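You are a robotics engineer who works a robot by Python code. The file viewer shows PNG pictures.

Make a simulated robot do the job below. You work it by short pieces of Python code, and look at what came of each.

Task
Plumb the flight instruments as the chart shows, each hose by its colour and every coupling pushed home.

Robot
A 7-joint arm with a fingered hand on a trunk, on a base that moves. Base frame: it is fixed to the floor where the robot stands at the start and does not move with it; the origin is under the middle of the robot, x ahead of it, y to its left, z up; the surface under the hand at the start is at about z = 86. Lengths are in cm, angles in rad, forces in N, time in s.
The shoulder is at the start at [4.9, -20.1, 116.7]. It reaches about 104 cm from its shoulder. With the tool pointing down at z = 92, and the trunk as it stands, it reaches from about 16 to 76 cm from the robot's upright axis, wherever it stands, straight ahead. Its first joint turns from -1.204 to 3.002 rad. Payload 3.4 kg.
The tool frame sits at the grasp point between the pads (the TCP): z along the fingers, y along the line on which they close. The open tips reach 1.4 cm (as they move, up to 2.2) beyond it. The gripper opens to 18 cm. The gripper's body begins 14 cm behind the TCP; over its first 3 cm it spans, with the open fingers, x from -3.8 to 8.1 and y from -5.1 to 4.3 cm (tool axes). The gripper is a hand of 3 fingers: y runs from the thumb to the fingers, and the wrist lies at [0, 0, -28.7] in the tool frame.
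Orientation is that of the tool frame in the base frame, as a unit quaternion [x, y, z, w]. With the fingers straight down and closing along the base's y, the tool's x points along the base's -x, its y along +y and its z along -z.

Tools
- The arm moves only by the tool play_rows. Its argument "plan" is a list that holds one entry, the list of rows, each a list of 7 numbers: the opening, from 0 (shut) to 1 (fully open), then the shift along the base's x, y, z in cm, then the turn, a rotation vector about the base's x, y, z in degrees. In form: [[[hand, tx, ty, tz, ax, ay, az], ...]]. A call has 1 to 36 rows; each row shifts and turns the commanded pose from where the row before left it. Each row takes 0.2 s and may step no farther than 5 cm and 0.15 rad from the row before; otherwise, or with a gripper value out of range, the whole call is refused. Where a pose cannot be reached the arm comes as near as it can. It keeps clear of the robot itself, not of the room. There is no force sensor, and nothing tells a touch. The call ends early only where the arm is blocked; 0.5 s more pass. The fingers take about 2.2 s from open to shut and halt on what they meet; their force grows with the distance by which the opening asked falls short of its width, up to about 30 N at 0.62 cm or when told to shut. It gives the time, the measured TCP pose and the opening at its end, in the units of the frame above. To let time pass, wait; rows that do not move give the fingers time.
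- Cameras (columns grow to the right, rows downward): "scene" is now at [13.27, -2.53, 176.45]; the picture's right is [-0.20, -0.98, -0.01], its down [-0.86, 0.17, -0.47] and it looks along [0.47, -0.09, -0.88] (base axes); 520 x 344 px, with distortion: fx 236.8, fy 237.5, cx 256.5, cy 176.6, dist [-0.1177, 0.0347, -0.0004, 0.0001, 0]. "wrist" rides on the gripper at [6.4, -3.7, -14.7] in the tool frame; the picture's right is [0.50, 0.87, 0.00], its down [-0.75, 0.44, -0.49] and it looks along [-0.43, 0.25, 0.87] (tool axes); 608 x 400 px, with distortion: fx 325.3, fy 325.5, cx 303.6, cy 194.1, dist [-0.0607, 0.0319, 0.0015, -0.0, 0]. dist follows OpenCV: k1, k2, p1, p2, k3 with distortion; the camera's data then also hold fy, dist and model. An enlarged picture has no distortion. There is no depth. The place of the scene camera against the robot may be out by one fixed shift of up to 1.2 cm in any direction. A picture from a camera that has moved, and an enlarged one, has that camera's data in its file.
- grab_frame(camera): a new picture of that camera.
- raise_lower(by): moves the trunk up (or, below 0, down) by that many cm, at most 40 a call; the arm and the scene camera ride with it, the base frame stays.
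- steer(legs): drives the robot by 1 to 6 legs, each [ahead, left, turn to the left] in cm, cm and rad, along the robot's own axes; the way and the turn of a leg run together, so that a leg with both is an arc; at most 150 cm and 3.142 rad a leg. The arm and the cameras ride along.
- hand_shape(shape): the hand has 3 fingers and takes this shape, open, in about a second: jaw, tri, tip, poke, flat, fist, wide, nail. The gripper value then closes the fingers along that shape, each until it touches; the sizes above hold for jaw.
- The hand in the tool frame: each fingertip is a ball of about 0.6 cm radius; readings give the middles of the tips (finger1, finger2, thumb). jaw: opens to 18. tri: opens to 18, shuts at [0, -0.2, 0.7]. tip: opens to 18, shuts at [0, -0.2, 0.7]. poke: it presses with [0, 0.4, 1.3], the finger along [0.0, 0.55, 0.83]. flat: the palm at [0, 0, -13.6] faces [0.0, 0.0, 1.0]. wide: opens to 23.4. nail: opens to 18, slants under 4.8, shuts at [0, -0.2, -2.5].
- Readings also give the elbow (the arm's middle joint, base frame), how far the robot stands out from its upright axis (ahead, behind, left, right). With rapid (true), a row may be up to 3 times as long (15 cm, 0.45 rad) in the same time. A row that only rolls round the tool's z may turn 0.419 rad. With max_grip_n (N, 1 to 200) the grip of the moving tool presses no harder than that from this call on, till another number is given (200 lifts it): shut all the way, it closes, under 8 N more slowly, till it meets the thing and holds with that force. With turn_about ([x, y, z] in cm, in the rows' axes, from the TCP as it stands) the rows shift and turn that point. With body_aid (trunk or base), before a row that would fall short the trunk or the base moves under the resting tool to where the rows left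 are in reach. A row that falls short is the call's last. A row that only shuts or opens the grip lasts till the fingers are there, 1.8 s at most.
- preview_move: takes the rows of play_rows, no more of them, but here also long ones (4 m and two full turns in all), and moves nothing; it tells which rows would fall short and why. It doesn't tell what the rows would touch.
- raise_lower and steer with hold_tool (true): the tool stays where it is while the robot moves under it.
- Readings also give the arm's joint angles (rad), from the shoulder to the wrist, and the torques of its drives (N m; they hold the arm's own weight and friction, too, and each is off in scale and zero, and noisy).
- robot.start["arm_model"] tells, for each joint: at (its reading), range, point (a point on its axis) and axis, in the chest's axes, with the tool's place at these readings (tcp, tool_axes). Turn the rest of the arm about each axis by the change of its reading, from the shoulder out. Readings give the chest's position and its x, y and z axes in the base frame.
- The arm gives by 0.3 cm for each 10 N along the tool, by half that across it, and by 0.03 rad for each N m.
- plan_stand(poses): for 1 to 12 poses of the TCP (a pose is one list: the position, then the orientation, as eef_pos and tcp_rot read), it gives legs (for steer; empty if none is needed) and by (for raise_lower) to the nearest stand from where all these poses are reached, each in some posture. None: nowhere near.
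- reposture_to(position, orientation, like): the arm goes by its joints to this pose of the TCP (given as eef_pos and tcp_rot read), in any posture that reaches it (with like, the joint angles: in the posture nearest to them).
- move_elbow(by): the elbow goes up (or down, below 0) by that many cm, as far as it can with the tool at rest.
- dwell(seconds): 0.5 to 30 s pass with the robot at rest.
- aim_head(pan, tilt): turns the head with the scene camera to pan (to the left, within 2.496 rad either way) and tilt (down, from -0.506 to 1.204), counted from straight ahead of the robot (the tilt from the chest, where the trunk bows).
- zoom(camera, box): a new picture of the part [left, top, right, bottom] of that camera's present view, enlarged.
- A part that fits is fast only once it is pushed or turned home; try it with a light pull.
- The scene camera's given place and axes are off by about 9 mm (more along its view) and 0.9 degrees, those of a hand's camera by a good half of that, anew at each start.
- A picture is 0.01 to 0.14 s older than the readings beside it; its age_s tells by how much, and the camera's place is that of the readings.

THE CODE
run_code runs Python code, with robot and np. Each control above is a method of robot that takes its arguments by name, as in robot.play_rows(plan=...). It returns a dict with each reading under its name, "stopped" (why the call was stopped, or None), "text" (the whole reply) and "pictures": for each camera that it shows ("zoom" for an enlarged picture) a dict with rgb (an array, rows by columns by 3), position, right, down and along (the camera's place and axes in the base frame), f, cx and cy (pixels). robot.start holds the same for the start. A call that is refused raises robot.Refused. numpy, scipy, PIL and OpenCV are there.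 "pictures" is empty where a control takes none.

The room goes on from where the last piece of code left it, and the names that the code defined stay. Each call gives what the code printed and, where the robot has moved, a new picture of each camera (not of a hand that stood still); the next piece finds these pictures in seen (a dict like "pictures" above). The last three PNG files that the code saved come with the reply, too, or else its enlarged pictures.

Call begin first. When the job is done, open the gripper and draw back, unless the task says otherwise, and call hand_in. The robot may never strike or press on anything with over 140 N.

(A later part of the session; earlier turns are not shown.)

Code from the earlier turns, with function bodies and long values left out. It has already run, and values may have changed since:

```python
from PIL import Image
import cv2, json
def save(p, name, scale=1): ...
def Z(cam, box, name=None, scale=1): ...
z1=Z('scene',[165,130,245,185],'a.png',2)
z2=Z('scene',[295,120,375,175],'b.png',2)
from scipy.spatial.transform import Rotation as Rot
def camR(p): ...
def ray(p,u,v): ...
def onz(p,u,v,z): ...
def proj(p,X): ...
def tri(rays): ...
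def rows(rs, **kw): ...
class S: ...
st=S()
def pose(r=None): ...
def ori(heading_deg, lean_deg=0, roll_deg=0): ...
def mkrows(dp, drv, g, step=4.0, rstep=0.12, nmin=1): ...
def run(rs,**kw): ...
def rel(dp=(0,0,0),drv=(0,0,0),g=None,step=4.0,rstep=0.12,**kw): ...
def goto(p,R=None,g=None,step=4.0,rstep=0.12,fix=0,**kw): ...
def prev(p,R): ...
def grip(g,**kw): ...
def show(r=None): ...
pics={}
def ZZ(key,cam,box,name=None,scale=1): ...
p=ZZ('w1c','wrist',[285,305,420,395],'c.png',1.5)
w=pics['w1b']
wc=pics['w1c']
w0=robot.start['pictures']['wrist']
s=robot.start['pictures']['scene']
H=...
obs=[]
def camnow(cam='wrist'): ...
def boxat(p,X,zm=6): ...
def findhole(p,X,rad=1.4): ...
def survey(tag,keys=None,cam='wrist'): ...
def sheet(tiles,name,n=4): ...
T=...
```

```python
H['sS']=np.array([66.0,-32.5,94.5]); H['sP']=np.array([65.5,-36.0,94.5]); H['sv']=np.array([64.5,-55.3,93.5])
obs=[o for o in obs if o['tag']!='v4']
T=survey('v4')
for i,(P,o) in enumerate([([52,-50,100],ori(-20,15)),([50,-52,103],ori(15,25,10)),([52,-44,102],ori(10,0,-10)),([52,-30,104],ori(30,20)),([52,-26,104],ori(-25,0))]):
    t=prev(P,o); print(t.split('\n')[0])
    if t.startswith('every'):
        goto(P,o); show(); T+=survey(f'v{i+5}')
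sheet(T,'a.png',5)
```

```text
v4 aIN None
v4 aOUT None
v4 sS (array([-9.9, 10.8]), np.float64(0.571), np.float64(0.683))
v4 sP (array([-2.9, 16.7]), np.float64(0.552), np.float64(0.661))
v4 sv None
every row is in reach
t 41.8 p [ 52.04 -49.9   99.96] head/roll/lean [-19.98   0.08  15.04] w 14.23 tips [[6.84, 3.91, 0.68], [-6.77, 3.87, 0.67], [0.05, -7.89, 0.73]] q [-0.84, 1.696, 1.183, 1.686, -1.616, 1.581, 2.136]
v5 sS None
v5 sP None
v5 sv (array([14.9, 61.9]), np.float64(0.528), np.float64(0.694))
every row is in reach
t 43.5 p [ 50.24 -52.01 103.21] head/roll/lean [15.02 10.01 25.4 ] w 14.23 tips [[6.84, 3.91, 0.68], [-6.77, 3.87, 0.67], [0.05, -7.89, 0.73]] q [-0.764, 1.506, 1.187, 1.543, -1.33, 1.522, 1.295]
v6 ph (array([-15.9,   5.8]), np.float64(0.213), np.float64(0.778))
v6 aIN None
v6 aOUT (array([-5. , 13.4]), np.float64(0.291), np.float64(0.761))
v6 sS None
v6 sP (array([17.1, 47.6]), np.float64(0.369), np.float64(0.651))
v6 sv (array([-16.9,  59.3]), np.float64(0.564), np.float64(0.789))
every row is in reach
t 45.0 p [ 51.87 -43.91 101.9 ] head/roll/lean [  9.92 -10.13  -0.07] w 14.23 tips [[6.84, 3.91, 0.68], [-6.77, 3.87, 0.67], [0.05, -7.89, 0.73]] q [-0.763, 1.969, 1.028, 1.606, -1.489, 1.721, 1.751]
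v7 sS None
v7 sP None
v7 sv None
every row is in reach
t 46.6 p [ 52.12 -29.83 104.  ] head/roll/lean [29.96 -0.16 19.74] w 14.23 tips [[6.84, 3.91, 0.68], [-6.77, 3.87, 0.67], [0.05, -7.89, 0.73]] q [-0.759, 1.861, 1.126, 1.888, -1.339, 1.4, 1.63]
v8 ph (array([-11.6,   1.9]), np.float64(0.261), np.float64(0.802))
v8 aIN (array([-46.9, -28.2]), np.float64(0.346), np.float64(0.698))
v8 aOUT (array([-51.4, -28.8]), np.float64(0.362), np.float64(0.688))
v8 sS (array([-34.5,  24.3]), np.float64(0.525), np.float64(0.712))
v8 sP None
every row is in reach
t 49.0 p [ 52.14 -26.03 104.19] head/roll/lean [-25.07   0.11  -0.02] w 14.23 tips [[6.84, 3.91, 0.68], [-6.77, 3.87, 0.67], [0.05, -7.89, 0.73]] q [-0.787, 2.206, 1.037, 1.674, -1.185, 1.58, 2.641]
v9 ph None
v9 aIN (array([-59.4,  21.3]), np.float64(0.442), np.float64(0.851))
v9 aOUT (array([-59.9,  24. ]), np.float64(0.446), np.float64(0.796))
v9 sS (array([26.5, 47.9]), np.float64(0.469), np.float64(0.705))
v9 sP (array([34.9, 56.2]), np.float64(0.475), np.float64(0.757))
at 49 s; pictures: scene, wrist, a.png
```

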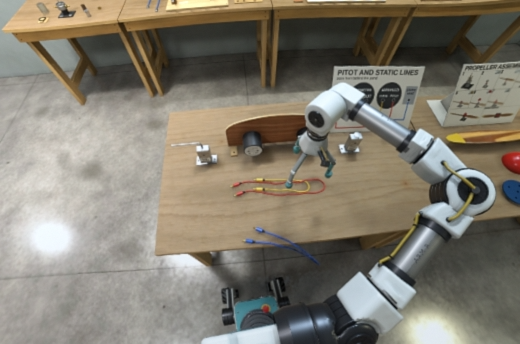

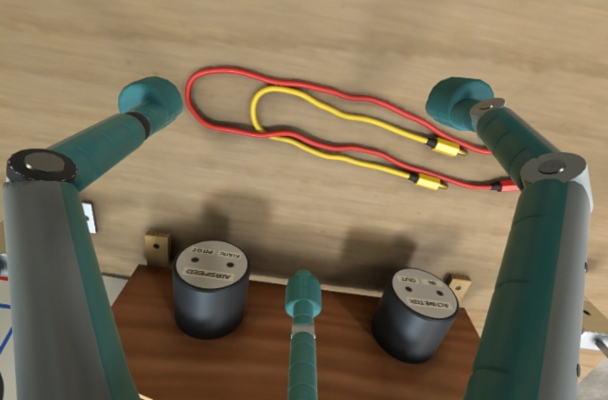

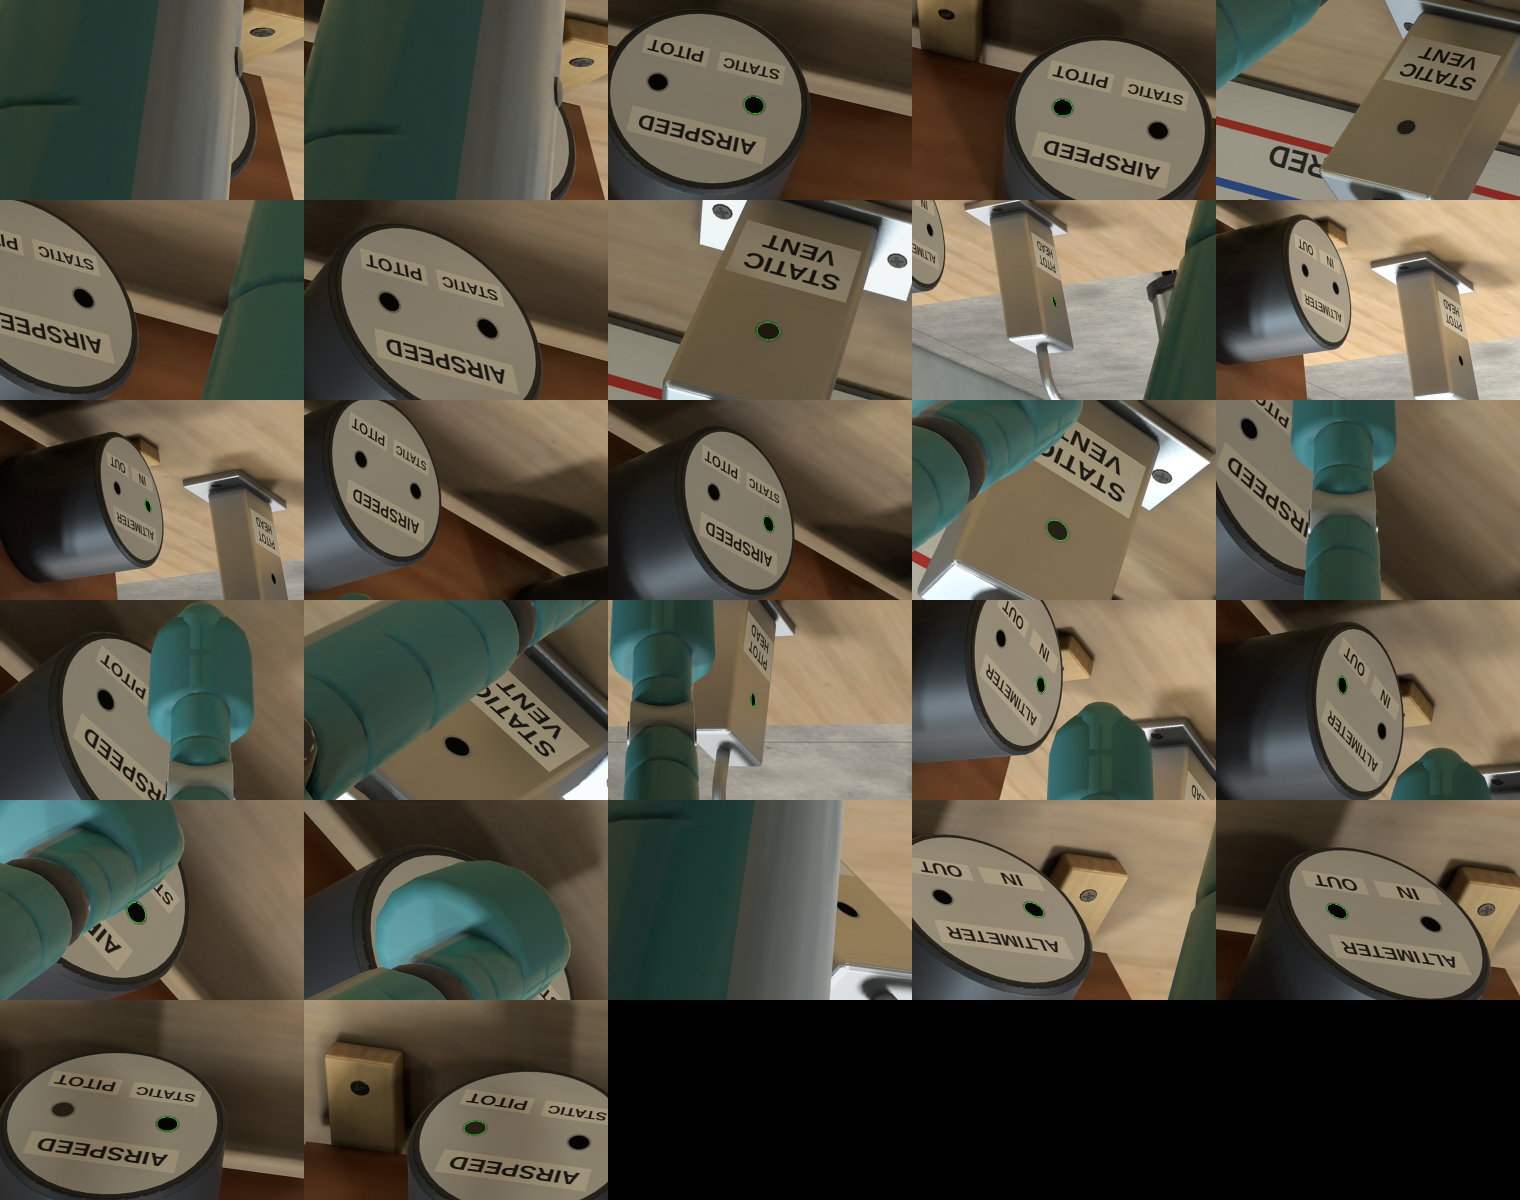

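```python
from scipy.optimize import least_squares
for o in obs:
    if o['tag']=='v6' and o['k']=='aOUT': o['k']='aIN'
    elif o['tag']=='v6' and o['k']=='sP': o['k']='sS'
HE={'wrist':np.zeros(6),'scene':np.zeros(6)}
def cor(p,he=None,dv=None):
    he=HE[p['cam']] if he is None else he
    R=camR(p); U,_,Vt=np.linalg.svd(R); R=U@Vt
    pos=np.array(p['position'])+R@he[:3]; R=R@Rot.from_rotvec(he[3:6]).as_matrix()
    if dv is not None:
        c=p['tcp'][0]; D=Rot.from_rotvec(dv[3:]).as_matrix(); pos=c+D@(pos-c)+dv[:3]; R=D@R
    q=dict(p); q['position']=pos; q['right'],q['down'],q['along']=R.T; return q
def BA(obs,sp=0.08,sr=0.002,verbose=True,fs=False):
    keys=sorted({o['k'] for o in obs}); tags=sorted({o['tag'] for o in obs})
    x0=np.concatenate([HE['wrist'],[0],*[H[k] for k in keys],np.zeros(6*len(tags))])
    def res(x):
        out=[]
        for o in obs:
            i=keys.index(o['k']); j=7+3*len(keys)+6*tags.index(o['tag'])
            q=cor(o['p'],x[:6],x[j:j+6]); q['f']=q['f']*(1+x[6])
            out+=list((proj(q,x[7+3*i:10+3*i])-o['uv'])/1.0)
        d=x[7+3*len(keys):].reshape(-1,6)
        return np.concatenate([out,(d[:,:3]/sp).ravel(),(d[:,3:]/sr).ravel(),x[:3]/0.5,x[3:6]/0.01,[x[6]/(0.02 if fs else 1e-6)]])
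    s=least_squares(res,x0,loss='soft_l1',f_scale=2,x_scale='jac'); x=s.x
    C=np.linalg.pinv(s.jac.T@s.jac); sd=np.sqrt(np.diag(C))
    if verbose:
        print('he',x[:3],np.degrees(x[3:6]),'sd',sd[:3],np.degrees(sd[3:6]),'fs',x[6],sd[6],'cost',s.cost,'n',len(obs))
        for i,k in enumerate(keys): print(k,x[7+3*i:10+3*i],sd[7+3*i:10+3*i])
        print('pix rms',np.sqrt(np.mean(s.fun[:2*len(obs)]**2)),np.abs(s.fun[:2*len(obs)]).max())
        d=x[7+3*len(keys):].reshape(-1,6)
        for t,dd in zip(tags,d): print('  ',t,dd[:3],np.degrees(dd[3:]))
    return x[:6],{k:x[7+3*i:10+3*i] for i,k in enumerate(keys)},dict(zip(tags,x[7+3*len(keys):].reshape(-1,6)))
he,Hn,DV=BA(obs); HE['wrist']=he; H.update(Hn)
obs=[]
for key,p in pics.items():
    if key.startswith('v') and '_' in key:
        tag,k=key.split('_'); f=findhole(cor(p),H[k],0.9)
        if f and not (tag=='v8' and k=='sS'): obs.append(dict(tag=tag,k=k,p=p,uv=(f[1],f[2]),ell=f[3:6],cam='wrist'))
he,Hn,DV=BA(obs); HE['wrist']=he; H.update(Hn)
_=BA(obs,fs=True)
```

```text
he [ 0.29 -0.01 -1.03] [ 0.3  -0.34 -0.45] sd [0.17 0.23 0.18] [0.26 0.19 0.18] fs -5.221592025819236e-11 9.999999972664078e-07 cost 3.8781831297519327 n 20
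aIN [70.49 -8.74 93.1 ] [0.17 0.15 0.22]
aOUT [ 70.18 -12.49  93.09] [0.16 0.15 0.22]
ph [72.14 10.13 93.07] [0.25 0.25 0.29]
sP [ 68.08 -36.24  93.14] [0.16 0.16 0.2 ]
sS [ 68.43 -32.48  93.12] [0.12 0.15 0.2 ]
sv [ 66.47 -55.25  93.13] [0.32 0.16 0.29]
pix rms 0.13063573926817065 0.39380084685433303
   v1 [ 0.03 -0.03  0.05] [ 0.   -0.05 -0.02]
   v3 [-0.    0.01 -0.  ] [0.01 0.   0.01]
   v4 [-0.  0. -0.] [0. 0. 0.]
   v5 [ 0.01 -0.    0.01] [-0.   -0.01  0.  ]
   v6 [-0.   -0.01 -0.03] [ 0.02  0.02 -0.03]
   v8 [-0.03  0.02 -0.03] [-0.05  0.03  0.01]
   v9 [-0.01  0.01  0.01] [-0.02  0.    0.04]
he [ 0.09 -0.11 -1.06] [ 0.23 -0.21 -0.41] sd [0.16 0.16 0.12] [0.19 0.16 0.14] fs 2.319572861509863e-12 9.999999960216975e-07 cost 7.427683317582859 n 27
aIN [70.55 -8.81 93.04] [0.13 0.15 0.17]
aOUT [ 70.23 -12.58  93.04] [0.13 0.14 0.16]
ph [72.21 10.13 93.03] [0.2  0.24 0.23]
sP [ 68.14 -36.42  93.07] [0.1  0.14 0.13]
sS [ 68.46 -32.64  93.07] [0.09 0.13 0.14]
sv [ 66.45 -55.4   93.1 ] [0.12 0.13 0.14]
pix rms 0.16715877086644576 0.498980710127114
   v1 [ 0.03 -0.    0.06] [-0.01 -0.06  0.02]
   v3 [-0.    0.02 -0.02] [ 0.05  0.01 -0.01]
   v4 [ 0.03 -0.04 -0.02] [ 0.01 -0.   -0.01]
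   v5 [-0.1   0.01  0.1 ] [ 0.04 -0.03  0.04]
   v6 [ 0.04 -0.01 -0.07] [-0.02  0.03 -0.06]
   v7 [ 0.01  0.01 -0.02] [ 0.01  0.01 -0.  ]
   v8 [-0.04  0.03 -0.05] [-0.05  0.05  0.  ]
   v9 [ 0.02 -0.01  0.03] [-0.07 -0.02  0.06]
he [ 0.09 -0.11 -1.07] [ 0.23 -0.21 -0.41] sd [0.17 0.16 0.39] [0.2  0.17 0.14] fs 0.00022086592701983413 0.009788348624482981 cost 7.427427412007361 n 27
aIN [70.56 -8.81 93.04] [0.14 0.15 0.17]
aOUT [ 70.23 -12.58  93.04] [0.13 0.14 0.16]
ph [72.21 10.13 93.03] [0.21 0.24 0.23]
sP [ 68.14 -36.42  93.07] [0.1  0.14 0.15]
sS [ 68.46 -32.64  93.07] [0.09 0.13 0.15]
sv [ 66.46 -55.4   93.11] [0.13 0.13 0.15]
pix rms 0.16697584960780018 0.4984350583015953
   v1 [ 0.03 -0.    0.06] [-0.01 -0.06  0.02]
   v3 [-0.    0.02 -0.02] [ 0.05  0.01 -0.01]
   v4 [ 0.03 -0.04 -0.01] [ 0.01 -0.   -0.01]
   v5 [-0.1   0.01  0.1 ] [ 0.04 -0.03  0.04]
   v6 [ 0.04 -0.01 -0.07] [-0.01  0.03 -0.06]
   v7 [ 0.01  0.01 -0.02] [ 0.01  0.01 -0.  ]
   v8 [-0.04  0.03 -0.05] [-0.05  0.05 -0.  ]
   v9 [ 0.02 -0.01  0.03] [-0.07 -0.02  0.06]
at 49 s; pictures: none, as the robot has not moved
```

```python
AM=robot.start['arm_model']
AT=np.array(AM['at']); RG=np.array(AM['range']); PT=np.array(AM['point']); AX=np.array(AM['axis']); AX/=np.linalg.norm(AX,axis=1)[:,None]
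def fk(q,cp=None,ca=None):
    cp=np.array(st.last['chest position']) if cp is None else cp
    ca=np.array(st.last['chest axes']).T if ca is None else ca
    R=np.eye(3); t=np.zeros(3); pts=[]
    for i in range(7):
        pts.append(R@PT[i]+t)
        Ri=Rot.from_rotvec(AX[i]*(q[i]-AT[i])).as_matrix()
        t=R@(PT[i]-Ri@PT[i])+t; R=R@Ri
    p=R@np.array(AM['tcp'])+t; Rt=R@np.array(AM['tool_axes']).T
    return cp+ca@p, Rot.from_matrix(ca@Rt), [cp+ca@x for x in pts]
print(fk(st.last['joint angles'])[0],st.last['eef_pos'], np.degrees((fk(st.last['joint angles'])[1]*pose()[1].inv()).as_rotvec()))
def ik(P,Rr,q0,shift=(0,0,0),w=0.3):
    cp=np.array(st.last['chest position'])+shift; mid=RG.mean(1); hw=(RG[:,1]-RG[:,0])/2
    def res(q):
        p,R,_=fk(q,cp); return np.concatenate([(p-P)*3,(R*Rr.inv()).as_rotvec()*100,w*((q-mid)/hw)**5*3,0.05*(q-q0)])
    s=least_squares(res,np.clip(q0,RG[:,0]+1e-3,RG[:,1]-1e-3),bounds=(RG[:,0],RG[:,1]))
    return s.x,np.linalg.norm(s.fun[:6]),np.min(np.minimum(s.x-RG[:,0],RG[:,1]-s.x)),fk(s.x,cp)[2][3]
q0=np.array(st.last['joint angles'])
for sh in [(0,0,0),(5,15,0),(5,25,0),(5,15,10)]:
    print('shift',sh)
    for n,P,o in [(k,H[k]-[2,0,-0.7],ori(-5,10)) for k in ['ph','aIN','sP','sv']]+[('red',[58,-2,87.4],ori(100)),('blue',[35,-3,87.4],ori(75))]:
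        q,e,m,el=ik(np.array(P),o,q0,np.array(sh)); print('  ',n,q,round(e,2),round(m,2),el)
print(onz(s,207,266,0),onz(s,200,254,0),onz(s,368,249,0),onz(s,228,290,10),onz(s,278,279,10))
Z('scene',[180,215,380,344],'a.png',2)
```

```text
[ 51.82 -25.42 104.39] [52.14, -26.03, 104.19] [-0.38 -0.06 -0.01]
shift (0, 0, 0)
   ph [-1.15  2.57  1.25  1.58 -1.42  1.06  2.62] 48.33 0.0 [ 37.4  -38.3  126.81]
   aIN [-1.15  2.57  1.2   1.4  -1.4   1.26  2.43] 10.03 0.0 [ 37.42 -38.35 126.66]
   sP [-0.83  2.32  0.6   1.33 -1.08  1.1   1.89] 0.01 0.25 [ 28.43 -46.88 131.47]
   sv [-0.76  2.21  0.3   1.05 -0.83  1.1   1.39] 0.01 0.35 [ 24.93 -50.12 130.3 ]
   red [-1.15  2.57  1.11  1.63 -1.29  1.18  0.78] 17.08 0.0 [ 37.45 -38.45 126.37]
   blue [-1.15  2.57  1.2   2.18 -1.45  1.25  1.8 ] 2.94 0.0 [ 37.42 -38.35 126.66]
shift (5, 15, 0)
   ph [-1.15  2.57  1.24  1.52 -1.43  1.26  2.56] 12.51 0.0 [ 42.41 -23.31 126.77]
   aIN [-0.89  2.4   0.8   1.51 -1.22  1.13  2.24] 0.01 0.16 [ 36.14 -29.07 131.77]
   sP [-0.63  2.14  0.32  1.27 -1.01  1.09  1.57] 0.0 0.43 [ 26.53 -36.82 130.99]
   sv [-0.81  2.18 -0.01  0.73 -0.44  1.16  0.94] 0.01 0.35 [ 29.15 -36.48 128.12]
   red [-0.96  2.44  0.8   1.73 -1.21  1.13  0.63] 0.02 0.12 [ 37.9  -27.88 130.39]
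   blue [-0.7   2.23  0.65  2.44 -1.46  1.07  1.55] 0.02 0.07 [ 29.62 -34.14 132.72]
shift (5, 25, 0)
   ph [-1.02  2.55  0.99  1.44 -1.28  1.21  2.38] 0.03 0.02 [ 40.73 -14.18 129.99]
   aIN [-0.79  2.3   0.61  1.46 -1.14  1.1   2.  ] 0.01 0.27 [ 32.32 -22.5  132.06]
   sP [-0.69  2.15  0.19  1.01 -0.79  1.11  1.25] 0.01 0.42 [ 27.38 -26.83 129.87]
   sv [-1.15  2.31 -0.86  0.42  0.77  1.31  0.54] 6.91 0.0 [ 33.6  -24.86 122.7 ]
   red [-0.82  2.3   0.59  1.72 -1.17  1.09  0.39] 0.01 0.26 [ 32.91 -22.36 131.41]
   blue [-0.2   1.91  0.12  2.41 -1.49  1.21  1.16] 0.02 0.11 [ 16.83 -31.08 128.57]
shift (5, 15, 10)
   ph [-1.15  2.57  1.01  1.58 -1.43  1.    2.59] 18.36 0.0 [ 42.46 -23.57 136.1 ]
   aIN [-1.01  2.45  0.7   1.51 -1.26  0.93  2.27] 0.02 0.12 [ 38.68 -27.84 138.68]
   sP [-0.79  2.19  0.2   1.29 -0.88  0.84  1.52] 0.01 0.36 [ 29.61 -35.85 139.02]
   sv [-0.98  2.22 -0.14  0.8  -0.16  0.96  0.82] 0.03 0.17 [ 31.56 -35.86 134.97]
   red [-1.11  2.51  0.72  1.69 -1.29  0.94  0.65] 0.03 0.05 [ 40.9  -25.93 136.4 ]
   blue [-0.97  2.36  0.59  2.38 -1.76  0.9   1.75] 0.02 0.13 [ 36.17 -30.71 138.61]
[42.38 28.89  0.  ] [51.78 33.02  0.  ] [ 29.89 -89.9    0.  ] [23.08 15.35 10.  ] [ 23.44 -18.08  10.  ]
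at 49 s; pictures: a.png
```

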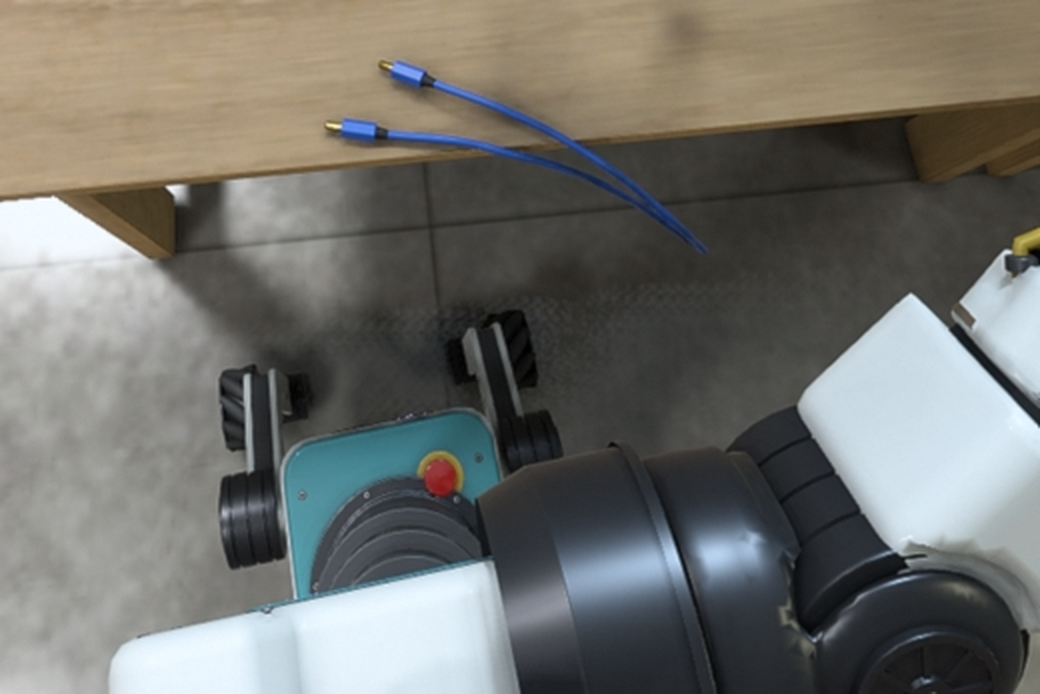

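```python
CP0=np.array(robot.start['chest position']); CA0=np.array(robot.start['chest axes']).T
def ik2(P,Rr,q0,base,w=0.3):
    B=Rot.from_euler('z',base[2]).as_matrix(); cp=B@CP0+[base[0],base[1],0]; ca=B@CA0; mid=RG.mean(1); hw=(RG[:,1]-RG[:,0])/2
    def res(q):
        p,R,_=fk(q,cp,ca); return np.concatenate([(p-P)*3,(R*Rr.inv()).as_rotvec()*100,w*((q-mid)/hw)**5*3,0.05*(q-q0)])
    s=least_squares(res,np.clip(q0,RG[:,0]+1e-3,RG[:,1]-1e-3),bounds=(RG[:,0],RG[:,1]))
    return s.x,np.linalg.norm(s.fun[:6]),np.min(np.minimum(s.x-RG[:,0],RG[:,1]-s.x)),fk(s.x,cp,ca)[2][3]
for b in [(3,0,0.5),(3,8,0.45),(3,12,0.4),(3,0,0.7)]:
    print('base',b)
    for n,P,o in [(k,H[k]-[2,0,-0.7],ori(-5,10)) for k in ['ph','aIN','sP','sv']]+[('red',[58,-2,87.4],ori(100)),('blue',[35,-3,87.4],ori(75))]:
        q,e,m,el=ik2(np.array(P),o,q0,b); print('  ',n,q,round(e,2),round(m,2),el)
```

```text
base (3, 0, 0.5)
   ph [-0.92  2.47  0.84  1.47 -1.26  1.22  2.78] 0.02 0.1 [ 52.03 -21.23 131.53]
   aIN [-0.45  2.17  0.3   1.75 -1.25  1.1   2.57] 0.01 0.39 [ 44.34 -35.74 134.54]
   sP [-0.71  1.29  1.17  1.69 -1.81  1.77  1.99] 0.01 0.23 [ 30.8  -50.71 110.39]
   sv [-0.79  1.17  1.44  1.33 -1.94  1.81  1.46] 0.01 0.2 [ 26.47 -51.82 108.79]
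   red [-0.69  2.2   0.5   1.9  -1.25  1.09  0.97] 0.0 0.36 [ 47.99 -32.55 131.68]
   blue [-0.85  2.13  0.85  2.51 -1.5   1.22  2.13] 1.81 0.0 [ 48.98 -33.37 128.22]
base (3, 8, 0.45)
   ph [-0.82  2.38  0.73  1.56 -1.25  1.17  2.69] 0.01 0.18 [ 49.27 -19.55 132.69]
   aIN [-0.32  2.09  0.18  1.74 -1.26  1.11  2.42] 0.0 0.47 [ 40.3  -32.92 133.48]
   sP [-0.69  1.29  1.18  1.53 -1.83  1.76  1.78] 0.01 0.25 [ 28.36 -44.01 110.44]
   sv [-0.71  1.27  1.39  1.06 -1.99  1.77  1.24] 0.01 0.24 [ 27.37 -44.35 110.55]
   red [-0.56  2.09  0.36  1.93 -1.28  1.11  0.82] 0.0 0.47 [ 43.52 -31.08 130.97]
   blue [-0.82  1.77  0.83  2.51 -1.53  1.43  1.8 ] 7.11 0.0 [ 40.6  -37.44 121.16]
base (3, 12, 0.4)
   ph [-0.81  2.37  0.71  1.57 -1.25  1.16  2.63] 0.01 0.2 [ 47.52 -18.54 132.72]
   aIN [-0.34  2.07  0.2   1.71 -1.27  1.12  2.33] 0.0 0.5 [ 38.25 -31.2  132.66]
   sP [-0.64  1.34  1.11  1.43 -1.82  1.73  1.69] 0.01 0.28 [ 27.43 -40.83 111.39]
   sv [-0.62  1.37  1.26  0.88 -1.97  1.71  1.14] 0.01 0.3 [ 28.11 -40.76 112.58]
   red [-0.53  2.07  0.33  1.91 -1.28  1.12  0.74] 0.0 0.49 [ 40.96 -29.79 130.71]
   blue [-0.57  1.62  0.61  2.51 -1.55  1.52  1.63] 6.55 0.0 [ 34.17 -38.22 117.96]
base (3, 0, 0.7)
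   ph [-0.63  2.31  0.46  1.62 -1.2   1.12  2.8 ] 0.02 0.2 [ 52.7  -20.3  134.92]
   aIN [ 0.03  2.15 -0.27  1.86 -1.22  1.02  2.54] 0.01 0.42 [ 44.04 -34.36 136.83]
   sP [-0.9   1.03  1.5   1.73 -1.88  1.87  1.9 ] 0.01 0.13 [ 30.96 -47.85 107.13]
   sv [-0.93  0.95  1.73  1.33 -2.03  1.88  1.36] 0.01 0.13 [ 27.76 -48.65 106.87]
   red [-0.29  1.95  0.13  2.01 -1.36  1.18  1.02] 0.0 0.5 [ 49.   -34.07 128.98]
   blue [-0.95  1.79  0.95  2.51 -1.52  1.44  2.08] 10.81 0.0 [ 51.45 -33.7  120.73]
at 49 s; pictures: none, as the robot has not moved
```

```python
goto([44,-32,112],ori(-10,0))
r=robot.steer(legs=[[2,12,0],[0,0,0.4]]); st.last=r; print(r['text'])
r=robot.aim_head(pan=-0.62,tilt=1.0); st.last=r; show()
```

```text
t: 53.8
eef_pos: [54.33, 1.18, 112.13]
tcp_rot: [-0.115, 0.993, -0.007, 0.002]
grip_width: 14.23
shape: jaw
fingertips: [[6.84, 3.91, 0.68], [-6.77, 3.87, 0.67], [0.05, -7.89, 0.73]]
joint angles: [-0.576, 2.035, 1.096, 1.784, -1.145, 1.836, 2.379]
joint torques: [13.32, 7.24, 9.13, -3.65, 0.61, 0.2, 0.22]
elbow: [39.32, -29.54, 131.0]
trunk travel left (down, up): [-27.2, 27.1]
robot x, y, heading: [1.95, 12.3, 0.401]
stands out: [53.2, 28.1, 27.0, 61.6]
chest position: [5.01, 13.34, 116.53]
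chest axes: [[0.9159, 0.3881, -0.1025], [-0.3899, 0.9208, 0.0028], [0.0955, 0.0374, 0.9947]]
head pan, tilt: [-0.197, 1.075]
t 55.0 p [ 55.36  -1.59 111.39] head/roll/lean [13.1   0.58 -0.05] w 14.23 tips [[6.84, 3.91, 0.68], [-6.77, 3.87, 0.67], [0.05, -7.89, 0.73]] q [-0.572, 1.997, 1.089, 1.777, -1.162, 1.841, 2.342]
at 55 s; pictures: scene, wrist
```

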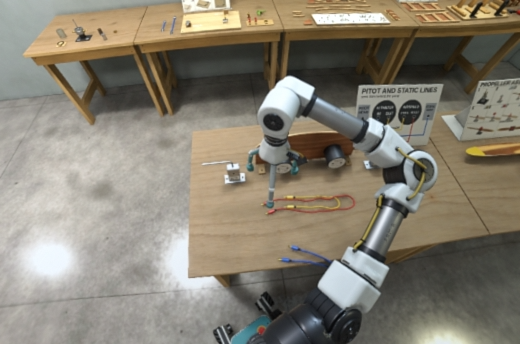

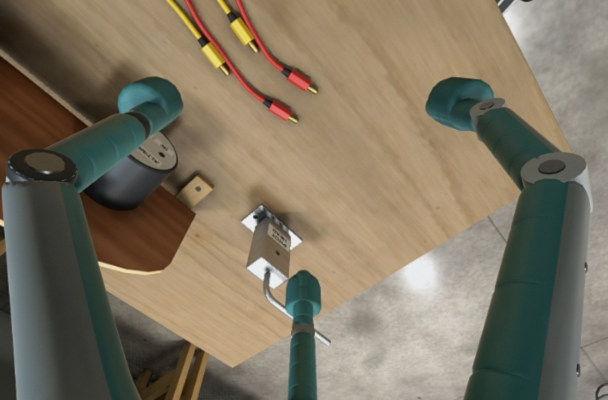

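```python
obs_old=list(obs); obs=[]
def survey(tag,keys=None,cam='wrist',rad=1.2):
    p0=cor(camnow(cam)); tiles=[]
    for k in (keys or H):
        if (H[k]-p0['position'])@p0['along']<5: continue
        b=boxat(p0,H[k])
        if b is None: continue
        p=ZZ(f'{tag}_{k}',cam,b); q=cor(p); f=findhole(q,H[k],rad); im=p['rgb'].copy()
        if f:
            obs.append(dict(tag=tag,k=k,p=p,uv=(f[1],f[2]),ell=f[3:6],cam=cam))
            cv2.ellipse(im,((f[1],f[2]),(f[3],f[4]),f[5]),(0,255,0),1)
        print(tag,k,None if not f else (np.round((np.array(f[1:3])-proj(q,H[k]))/f[6],2),round(float(f[3]/f[6]),3),round(float(f[4]/f[6]),3)))
        tiles.append(cv2.resize(im,(304,200)))
    return tiles
st.last=robot.dwell(seconds=1); show()
T=survey('u1')
for i,(P,o) in enumerate([([55,3,101],ori(0,20)),([55,10,101],ori(20,30,10)),([54,-6,102],ori(-5,5,-10))]):
    t=prev(P,o); print(t.split('\n')[0])
    if t.startswith('every'):
        goto(P,o); show(); T+=survey(f'u{i+2}')
sheet(T,'a.png',5)
```

```text
t 56.0 p [ 54.95  -0.77 111.59] head/roll/lean [13.1   0.23  0.03] w 14.23 tips [[6.84, 3.91, 0.68], [-6.77, 3.87, 0.67], [0.05, -7.89, 0.73]] q [-0.574, 2.019, 1.094, 1.782, -1.152, 1.836, 2.365]
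u1 ph (array([0.16, 0.35]), 0.344, 0.728)
u1 aIN (array([0.13, 0.3 ]), 0.431, 0.89)
u1 aOUT None
every row is in reach
t 57.4 p [ 54.7    3.56 100.91] head/roll/lean [-0.25 -0.07 20.04] w 14.23 tips [[6.84, 3.91, 0.68], [-6.77, 3.87, 0.67], [0.05, -7.89, 0.73]] q [-0.613, 1.962, 1.005, 2.194, -1.531, 1.52, 2.909]
u2 ph (array([-0.05, -0.13]), 0.555, 0.737)
u2 aIN (array([ 0.02, -0.12]), 0.654, 0.955)
u2 aOUT None
every row is in reach
t 59.6 p [ 54.9   10.42 101.16] head/roll/lean [19.83  9.34 30.05] w 14.23 tips [[6.84, 3.91, 0.68], [-6.77, 3.87, 0.67], [0.05, -7.89, 0.73]] q [-0.656, 1.854, 1.058, 2.293, -1.616, 1.241, 2.679]
u3 ph (array([0.02, 0.07]), 0.621, 0.805)
every row is in reach
t 61.9 p [ 54.25  -6.59 102.22] head/roll/lean [-4.91 -9.79  4.91] w 14.23 tips [[6.84, 3.91, 0.68], [-6.77, 3.87, 0.67], [0.05, -7.89, 0.73]] q [-0.578, 1.871, 0.967, 1.99, -1.405, 1.831, 2.684]
u4 ph (array([0.11, 0.16]), 0.497, 0.925)
u4 aIN (array([0.08, 0.14]), 0.547, 0.765)
u4 aOUT (array([0.08, 0.15]), 0.557, 0.803)
u4 sS None
at 62 s; pictures: scene, wrist, a.png
```

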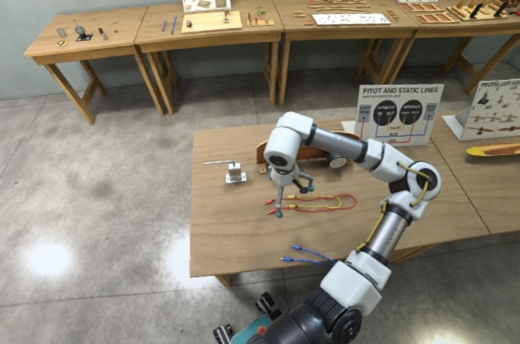

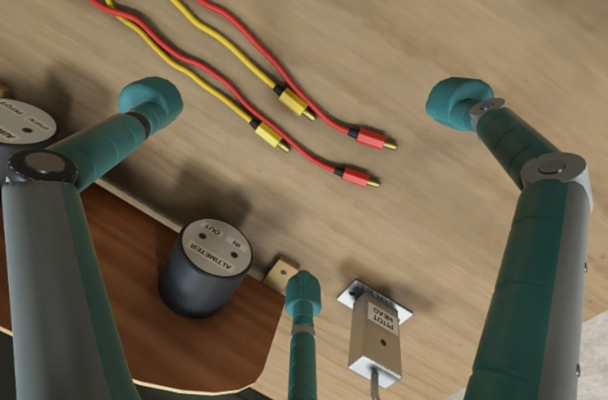

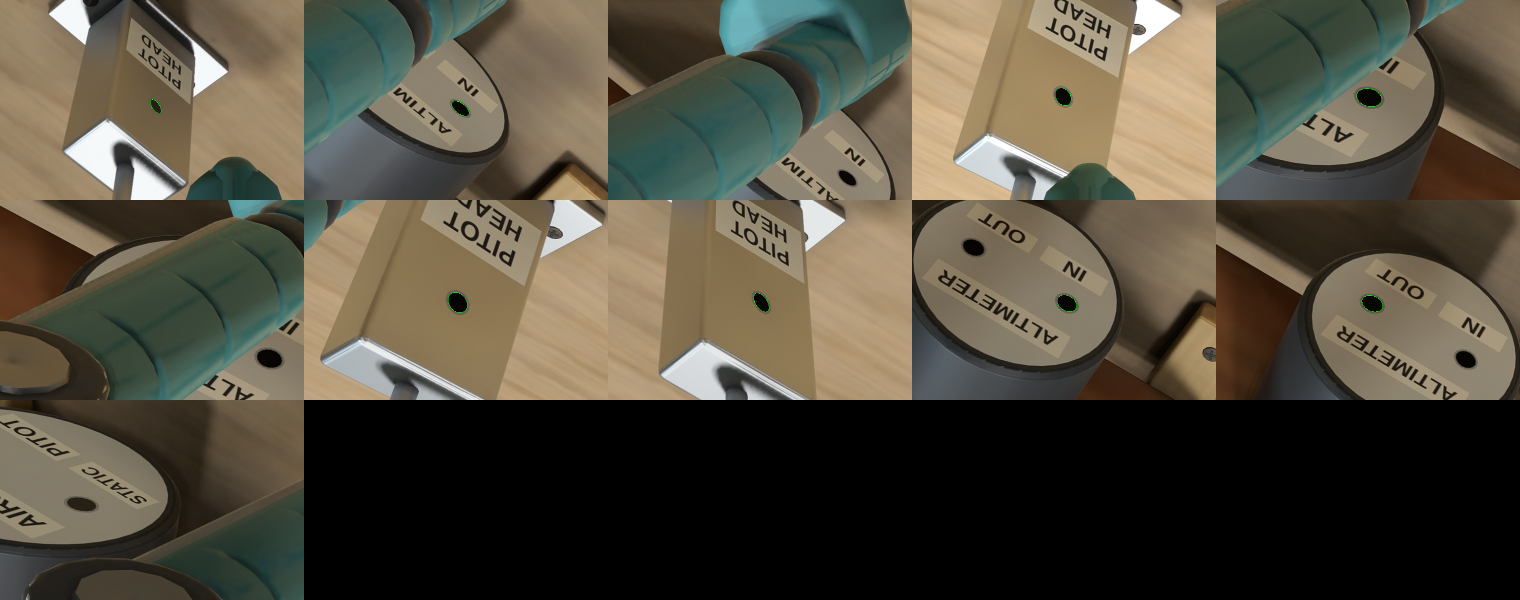

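```python
for i in range(3):
    st.last=robot.dwell(seconds=0.5); print(st.last['t'],st.last['eef_pos'],st.last['tcp_rot'],st.last['joint angles'])
P=[55,-4,98]; o=ori(95,0)
t=prev(P,o); print(t.split('\n')[0])
goto(P,o,g=0.6); show()
for i in range(8):
    st.last=robot.dwell(seconds=0.5); print(st.last['t'],st.last['eef_pos'],st.last['tcp_rot'],st.last['joint angles'])
```

```text
62.4 [54.15, -6.37, 102.22] [0.039, 0.995, -0.087, 0.039] [-0.578, 1.874, 0.967, 1.991, -1.403, 1.829, 2.688]
62.9 [54.14, -6.37, 102.21] [0.039, 0.995, -0.087, 0.039] [-0.578, 1.874, 0.967, 1.991, -1.403, 1.829, 2.688]
63.4 [54.14, -6.38, 102.21] [0.039, 0.995, -0.087, 0.039] [-0.578, 1.873, 0.967, 1.991, -1.405, 1.829, 2.688]
every row is in reach
t 67.0 p [54.77 -3.97 97.87] head/roll/lean [95.11  0.01 -0.16] w 10.91 tips [[5.22, 2.98, 0.84], [-5.19, 3.0, 0.71], [-0.01, -6.0, 0.77]] q [-0.693, 1.808, 0.979, 1.948, -1.361, 1.67, 0.883]
67.5 [54.79, -3.96, 97.86] [0.738, -0.675, 0.002, 0.001] [-0.695, 1.808, 0.979, 1.948, -1.361, 1.669, 0.883]
68.0 [54.79, -3.96, 97.86] [0.738, -0.675, 0.002, 0.001] [-0.693, 1.808, 0.979, 1.948, -1.361, 1.669, 0.883]
68.5 [54.79, -3.96, 97.87] [0.738, -0.675, 0.002, 0.001] [-0.693, 1.808, 0.979, 1.948, -1.361, 1.669, 0.883]
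69.0 [54.79, -3.96, 97.87] [0.738, -0.675, 0.002, 0.001] [-0.693, 1.808, 0.979, 1.948, -1.361, 1.669, 0.883]
69.5 [54.79, -3.96, 97.87] [0.738, -0.675, 0.002, 0.001] [-0.693, 1.808, 0.979, 1.948, -1.361, 1.669, 0.883]
70.0 [54.79, -3.96, 97.87] [0.738, -0.675, 0.002, 0.001] [-0.693, 1.808, 0.979, 1.948, -1.361, 1.669, 0.883]
70.5 [54.79, -3.96, 97.87] [0.738, -0.675, 0.002, 0.001] [-0.693, 1.808, 0.979, 1.948, -1.361, 1.669, 0.883]
71.0 [54.79, -3.96, 97.87] [0.738, -0.675, 0.002, 0.001] [-0.693, 1.808, 0.979, 1.948, -1.361, 1.669, 0.883]
at 71 s; pictures: scene, wrist
```

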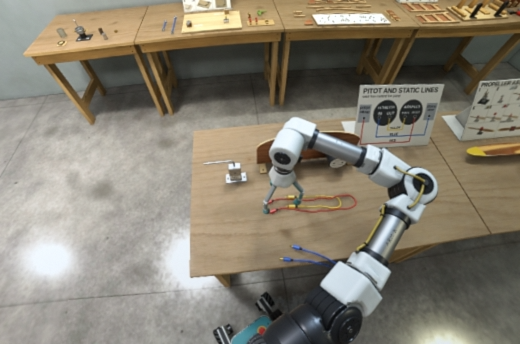

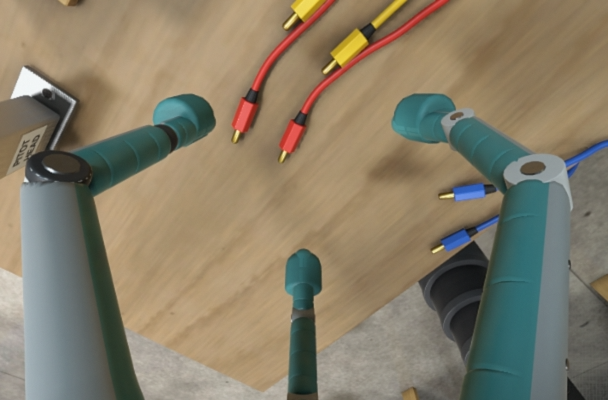

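```python
def settle(t=0.7):
    st.last=robot.dwell(seconds=t)
def zat(key,X,zm=6,cam='wrist',name=None,scale=1.5):
    p0=cor(camnow(cam)); b=boxat(p0,np.array(X,float),zm)
    return ZZ(key,cam,b,name,scale)
C=[56.6,-1.6,86.6]
pa=zat('r_a',C,4.2,name='a.png')
goto([56,-3,95],ori(50,0)); settle(); pb=zat('r_b',C,3.5,name='b.png')
goto([53,-3,96],ori(115,15,0)); settle(); pc=zat('r_c',C,3.5,name='c.png'); show()
```

```text
t 76.9 p [53.04 -3.01 95.84] head/roll/lean [114.83   0.22  15.28] w 10.91 tips [[5.22, 2.98, 0.84], [-5.19, 3.0, 0.71], [-0.01, -6.0, 0.77]] q [-0.677, 1.653, 0.902, 1.929, -1.23, 1.564, 0.403]
at 77 s; pictures: scene, wrist, a.png, b.png, c.png
```

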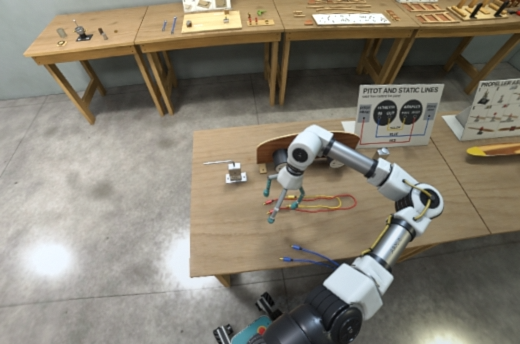

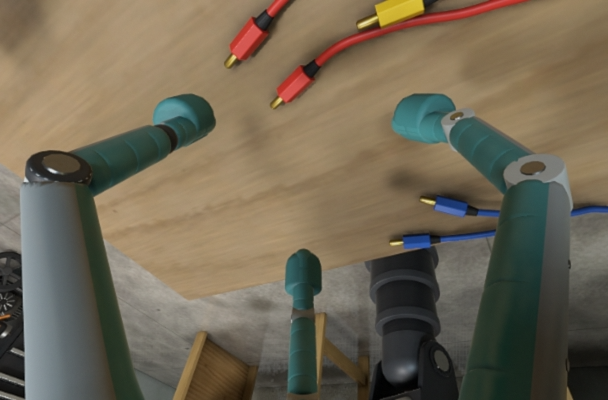

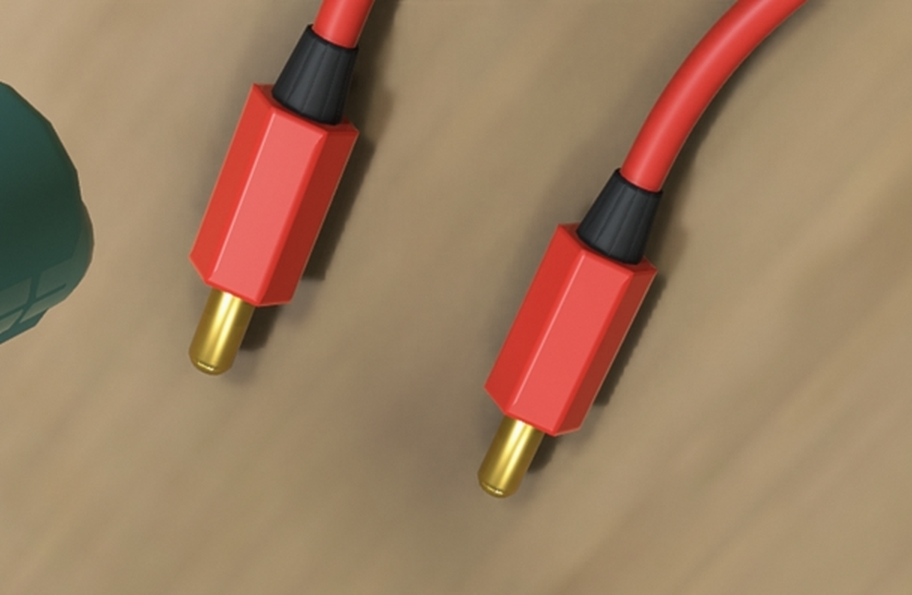

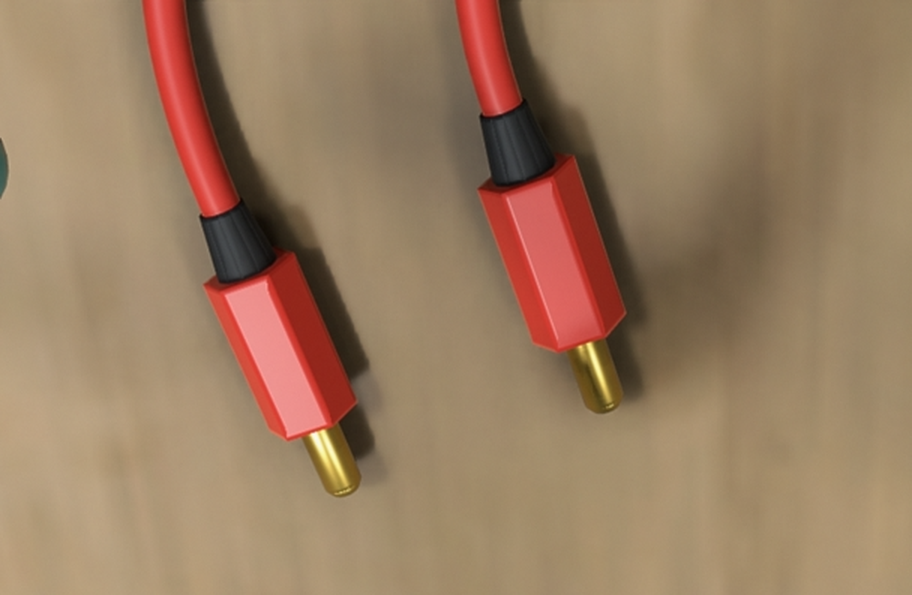

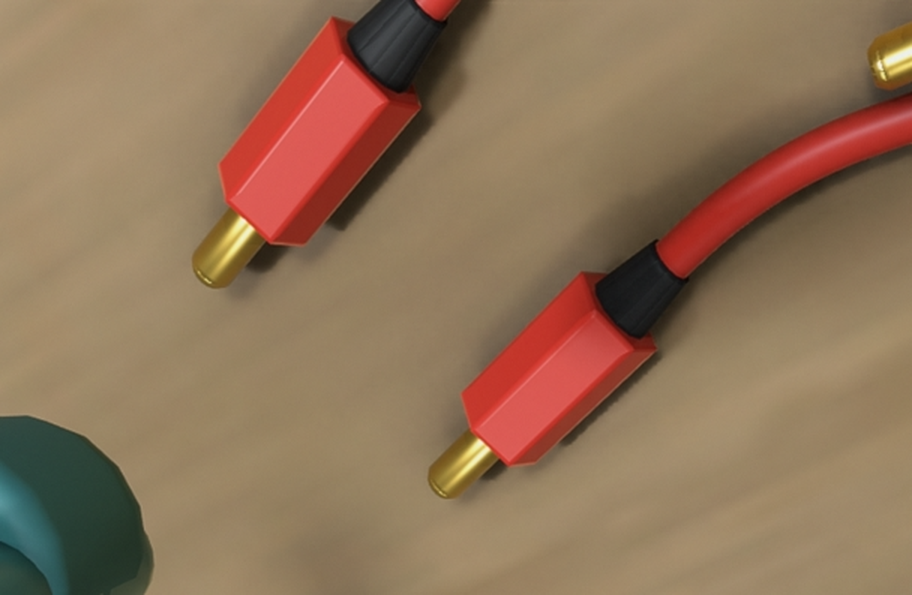

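```python
from scipy.ndimage import map_coordinates
picks={'r_a':[(581,252),(630,267),(507,416),(555,436),(558,226),(657,268),(486,387),(580,429)],
'r_b':[(502,196),(553,181),(555,351),(604,336),(478,190),(575,156),(532,343),(626,313)],
'r_c':[(596,306),(637,347),(468,428),(508,465),(582,272),(656,348),(462,394),(533,462)]}
Pt=[]
for i in range(8):
    X,e=tri([ray(cor(pics[k]),(v[i][0]+.5)/1.5-.5,(v[i][1]+.5)/1.5-.5) for k,v in picks.items()]); Pt.append(X); print(X,np.round(e,2))
Pt=np.array(Pt)
print('L',[round(float(np.linalg.norm(Pt[a]-Pt[b])),2) for a,b in [(0,2),(1,3),(4,6),(5,7)]],'W',[round(float(np.linalg.norm(Pt[a]-Pt[b])),2) for a,b in [(0,1),(2,3),(4,5),(6,7)]])
def projN(p,X):
    c=(np.atleast_2d(X)-p['position'])@camR(p)
    return np.c_[p['f']*c[:,0]/c[:,2]+p['cx'],p['f']*c[:,1]/c[:,2]+p['cy']]
DIM=dict(Rv=0.75,L=2.6,rp=0.3,Lp=1.4,rt=0.2)
def plug_edges(c,D):
    # c: camera position in plug frame. returns list of (point, tangent, kind)
    Rv,L,rp,Lp,rt=D['Rv'],D['L'],D['rp'],D['Lp'],D['rt']
    V=[np.array([0,Rv*np.cos(k*np.pi/3),Rv*np.sin(k*np.pi/3)]) for k in range(7)]
    ex=np.array([1.,0,0]); out=[]
    fv=[]
    for k in range(6):
        m=(V[k]+V[k+1])/2; fv.append((c-m)@m/np.linalg.norm(m)/np.linalg.norm(c-m))
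    for k in range(6):
        a,b=fv[k-1],fv[k]
        if max(a,b)>0.0:
            for t in np.linspace(0.1,0.9,9): out.append((V[k]-ex*L*t,ex,('long',k,t)))
        if fv[k]>0.15:
            for t in (0.25,0.5,0.75):
                P=V[k]*(1-t)+V[k+1]*t; d=V[k+1]-V[k]
                out.append((P,d,('front',k,t))); out.append((P-ex*L,d,('rear',k,t)))
    n=np.array([0,-c[2],c[1]]); n/=np.linalg.norm(n); u=np.array([0,c[1],c[2]]); du=np.linalg.norm(u); u/=du
    x0=max(0.15,-c[0]/du*Rv+0.15) if c[0]<0 else 0.15
    for sg in (1,-1):
        for t in np.linspace(0,1,6): out.append((ex*(x0+(Lp-rt-x0)*t)+sg*n*rp+u*rp*rp/du,ex,('pin',sg,t)))
    # tip outline: support points of the rounded end
    v=ex*Lp-c; v/=np.linalg.norm(v); e2=ex-v*(ex@v); e2/=np.linalg.norm(e2)
    for a in np.radians([-60,-40,-20,0,20,40,60]):
        m=e2*np.cos(a)+n*np.sin(a); rad=np.array([0,m[1],m[2]]); rad/=max(np.linalg.norm(rad),1e-6)
        out.append((ex*(Lp-rt)+rad*(rp-rt)+m*rt,np.cross(v,m),('tip',a,0)))
    return out
def tealmask(rgb):
    a=rgb.astype(float); r,g,b=a[...,0],a[...,1],a[...,2]
    m=(g>r*1.25+4)&(b>r*1.15+2)&(g>b*0.8)
    return cv2.dilate(m.astype(np.uint8),np.ones((7,7),np.uint8))
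def edge_meas(p,T,R,D,rng,skip=None):
    if '_im' not in p:
        p['_im']=cv2.GaussianBlur(np.sqrt(p['rgb'].astype(np.float32))*16,(0,0),0.9); p['_tm']=tealmask(p['rgb'])
    im,tm=p['_im'],p['_tm']; c=R.T@(p['position']-T); E=plug_edges(c,D); out=[]
    ss=np.arange(-rng,rng+.01,0.25); h,w=tm.shape
    for i,(P,d,kind) in enumerate(E):
        if skip and skip(P,kind): continue
        a,b=projN(p,np.array([T+R@P,T+R@(P+d*0.01)])); t=(b-a)/np.linalg.norm(b-a); n=np.array([-t[1],t[0]])
        if not(4<a[0]<w-4 and 4<a[1]<h-4) or tm[int(a[1]),int(a[0])]: continue
        pr=0
        for off in (-2,0,2):
            xy=a+np.outer(ss,n)+off*t
            pr=pr+np.stack([map_coordinates(im[...,ch],[xy[:,1],xy[:,0]],order=1,mode='nearest') for ch in range(3)],1)/3
        g=np.linalg.norm(np.gradient(pr,axis=0),axis=1)*4; g=np.convolve(g,np.ones(3)/3,'same'); gw=g*np.exp(-0.5*(ss/(rng*0.8))**2); j=np.argmax(gw)
        while 0<j<len(ss)-1 and max(g[j-1],g[j+1])>g[j]: j+=1 if g[j+1]>g[j-1] else -1
        if g[j]<2.5 or j in (0,len(ss)-1): continue
        e=a+ss[j]*n
        if 0<=e[1]<h and 0<=e[0]<w and not tm[int(e[1]),int(e[0])]: out.append((kind,e,n))
    return out
def edge_res(p,T,R,D,M):
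    E={k:P for P,d,k in plug_edges(R.T@(p['position']-T),D)}
    return [ (projN(p,T+R@E[k])[0]-e)@n if k in E else 0. for k,e,n in M]
def fitplug(ps,T,R,D=None,free=(),rngs=(10,6,4,3),prior=None,skip=None,shifts=False):
    D=dict(D or DIM); T=np.array(T,float); sh=np.zeros((len(ps),3))
    for rng in rngs:
        Ms=[edge_meas(p,T+sh[i],R,D,rng,skip) for i,p in enumerate(ps)]
        def un(x):
            D2=dict(D)
            for j,k in enumerate(free): D2[k]=D[k]+x[6+j]
            s2=sh+(x[6+len(free):].reshape(-1,3) if shifts else 0)
            return T+x[:3],Rot.from_rotvec(x[3:6]).as_matrix()@R,D2,s2
        def res(x):
            T2,R2,D2,s2=un(x); r=np.concatenate([edge_res(p,T2+s2[i],R2,D2,M) for i,(p,M) in enumerate(zip(ps,Ms))])
            ex=[x[:3]*0.5,x[3:6]*2,s2.ravel()/0.06*0.5]
            if prior: ex.append(prior(T2,R2))
            return np.concatenate([r,*ex])
        s=least_squares(res,np.zeros(6+len(free)+(3*len(ps) if shifts else 0)),loss='cauchy',f_scale=max(0.7,rng/5),x_scale=0.01,diff_step=None,max_nfev=25)
        T,R,D,sh=un(s.x)
    n=sum(map(len,Ms)); r=s.fun[:n]
    return T,R,D,dict(n=n,med=float(np.median(np.abs(r))),inl=float(np.mean(np.abs(r)<1.2)),sh=sh,M=Ms)
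def drawplug(p,T,R,D=None,sc=1.5,M=None):
    D=D or DIM; im=cv2.resize(p['rgb'],None,fx=sc,fy=sc,interpolation=cv2.INTER_CUBIC)
    for P,d,k in plug_edges(R.T@(p['position']-T),D):
        a=(projN(p,T+R@P)[0]+.5)*sc-.5; cv2.circle(im,(int(round(a[0])),int(round(a[1]))),1,(0,255,0) if k[0] not in('pin','tip') else (255,0,255),-1)
    return im
def frame(heading,pitch=0,roll=0): return Rot.from_euler('ZYX',[heading,-pitch,roll],degrees=True).as_matrix()
def hpr(R):
    e=Rot.from_matrix(R).as_euler('ZYX',degrees=True); return np.array([e[0],-e[1],e[2]])
T0=(Pt[6]+Pt[7])/2; d=Pt[[2,3,6,7]].mean(0)-Pt[[0,1,4,5]].mean(0); Rr=frame(np.degrees(np.arctan2(d[1],d[0])))
ps=[cor(pics[k]) for k in picks]
Tn,Rn,Dn,info=fitplug(ps,T0,Rr,free=('Rv','L','rp','Lp','rt'),rngs=(12,8,5,3,3),shifts=True)
print(Tn,hpr(Rn),Dn,info['n'],info['med'],info['inl'],info['sh'])
for i,n in enumerate('abc'): Image.fromarray(drawplug(ps[i],Tn+info['sh'][i],Rn,Dn)).save(n+'.png')
```

```text
[55.66 -3.32 87.14] [0.03 0.03 0.06]
[54.94 -3.5  87.22] [0.09 0.09 0.08]
[55.24 -0.83 87.28] [0.03 0.02 0.01]
[54.5  -0.97 87.29] [0.01 0.01 0.01]
[56.02 -3.28 86.61] [0.04 0.02 0.04]
[54.57 -3.54 86.55] [0.05 0.03 0.02]
[55.59 -0.82 86.77] [0.03 0.   0.02]
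[54.12 -0.99 86.58] [0.01 0.01 0.01]
L [2.54, 2.57, 2.5, 2.59] W [0.74, 0.76, 1.48, 1.5]
[54.84 -0.84 86.59] [100.08   1.33  -1.47] {'Rv': np.float64(0.7527418867761533), 'L': np.float64(2.5953180757390997), 'rp': np.float64(0.12098095048020778), 'Lp': np.float64(1.3636059319837457), 'rt': np.float64(-0.16540121118992634)} 215 0.2507971257940145 0.8976744186046511 [[ 0.04 -0.02  0.02]
 [-0.    0.06 -0.18]
 [-0.03 -0.03  0.01]]
at 77 s; pictures: a.png, b.png, c.png
```

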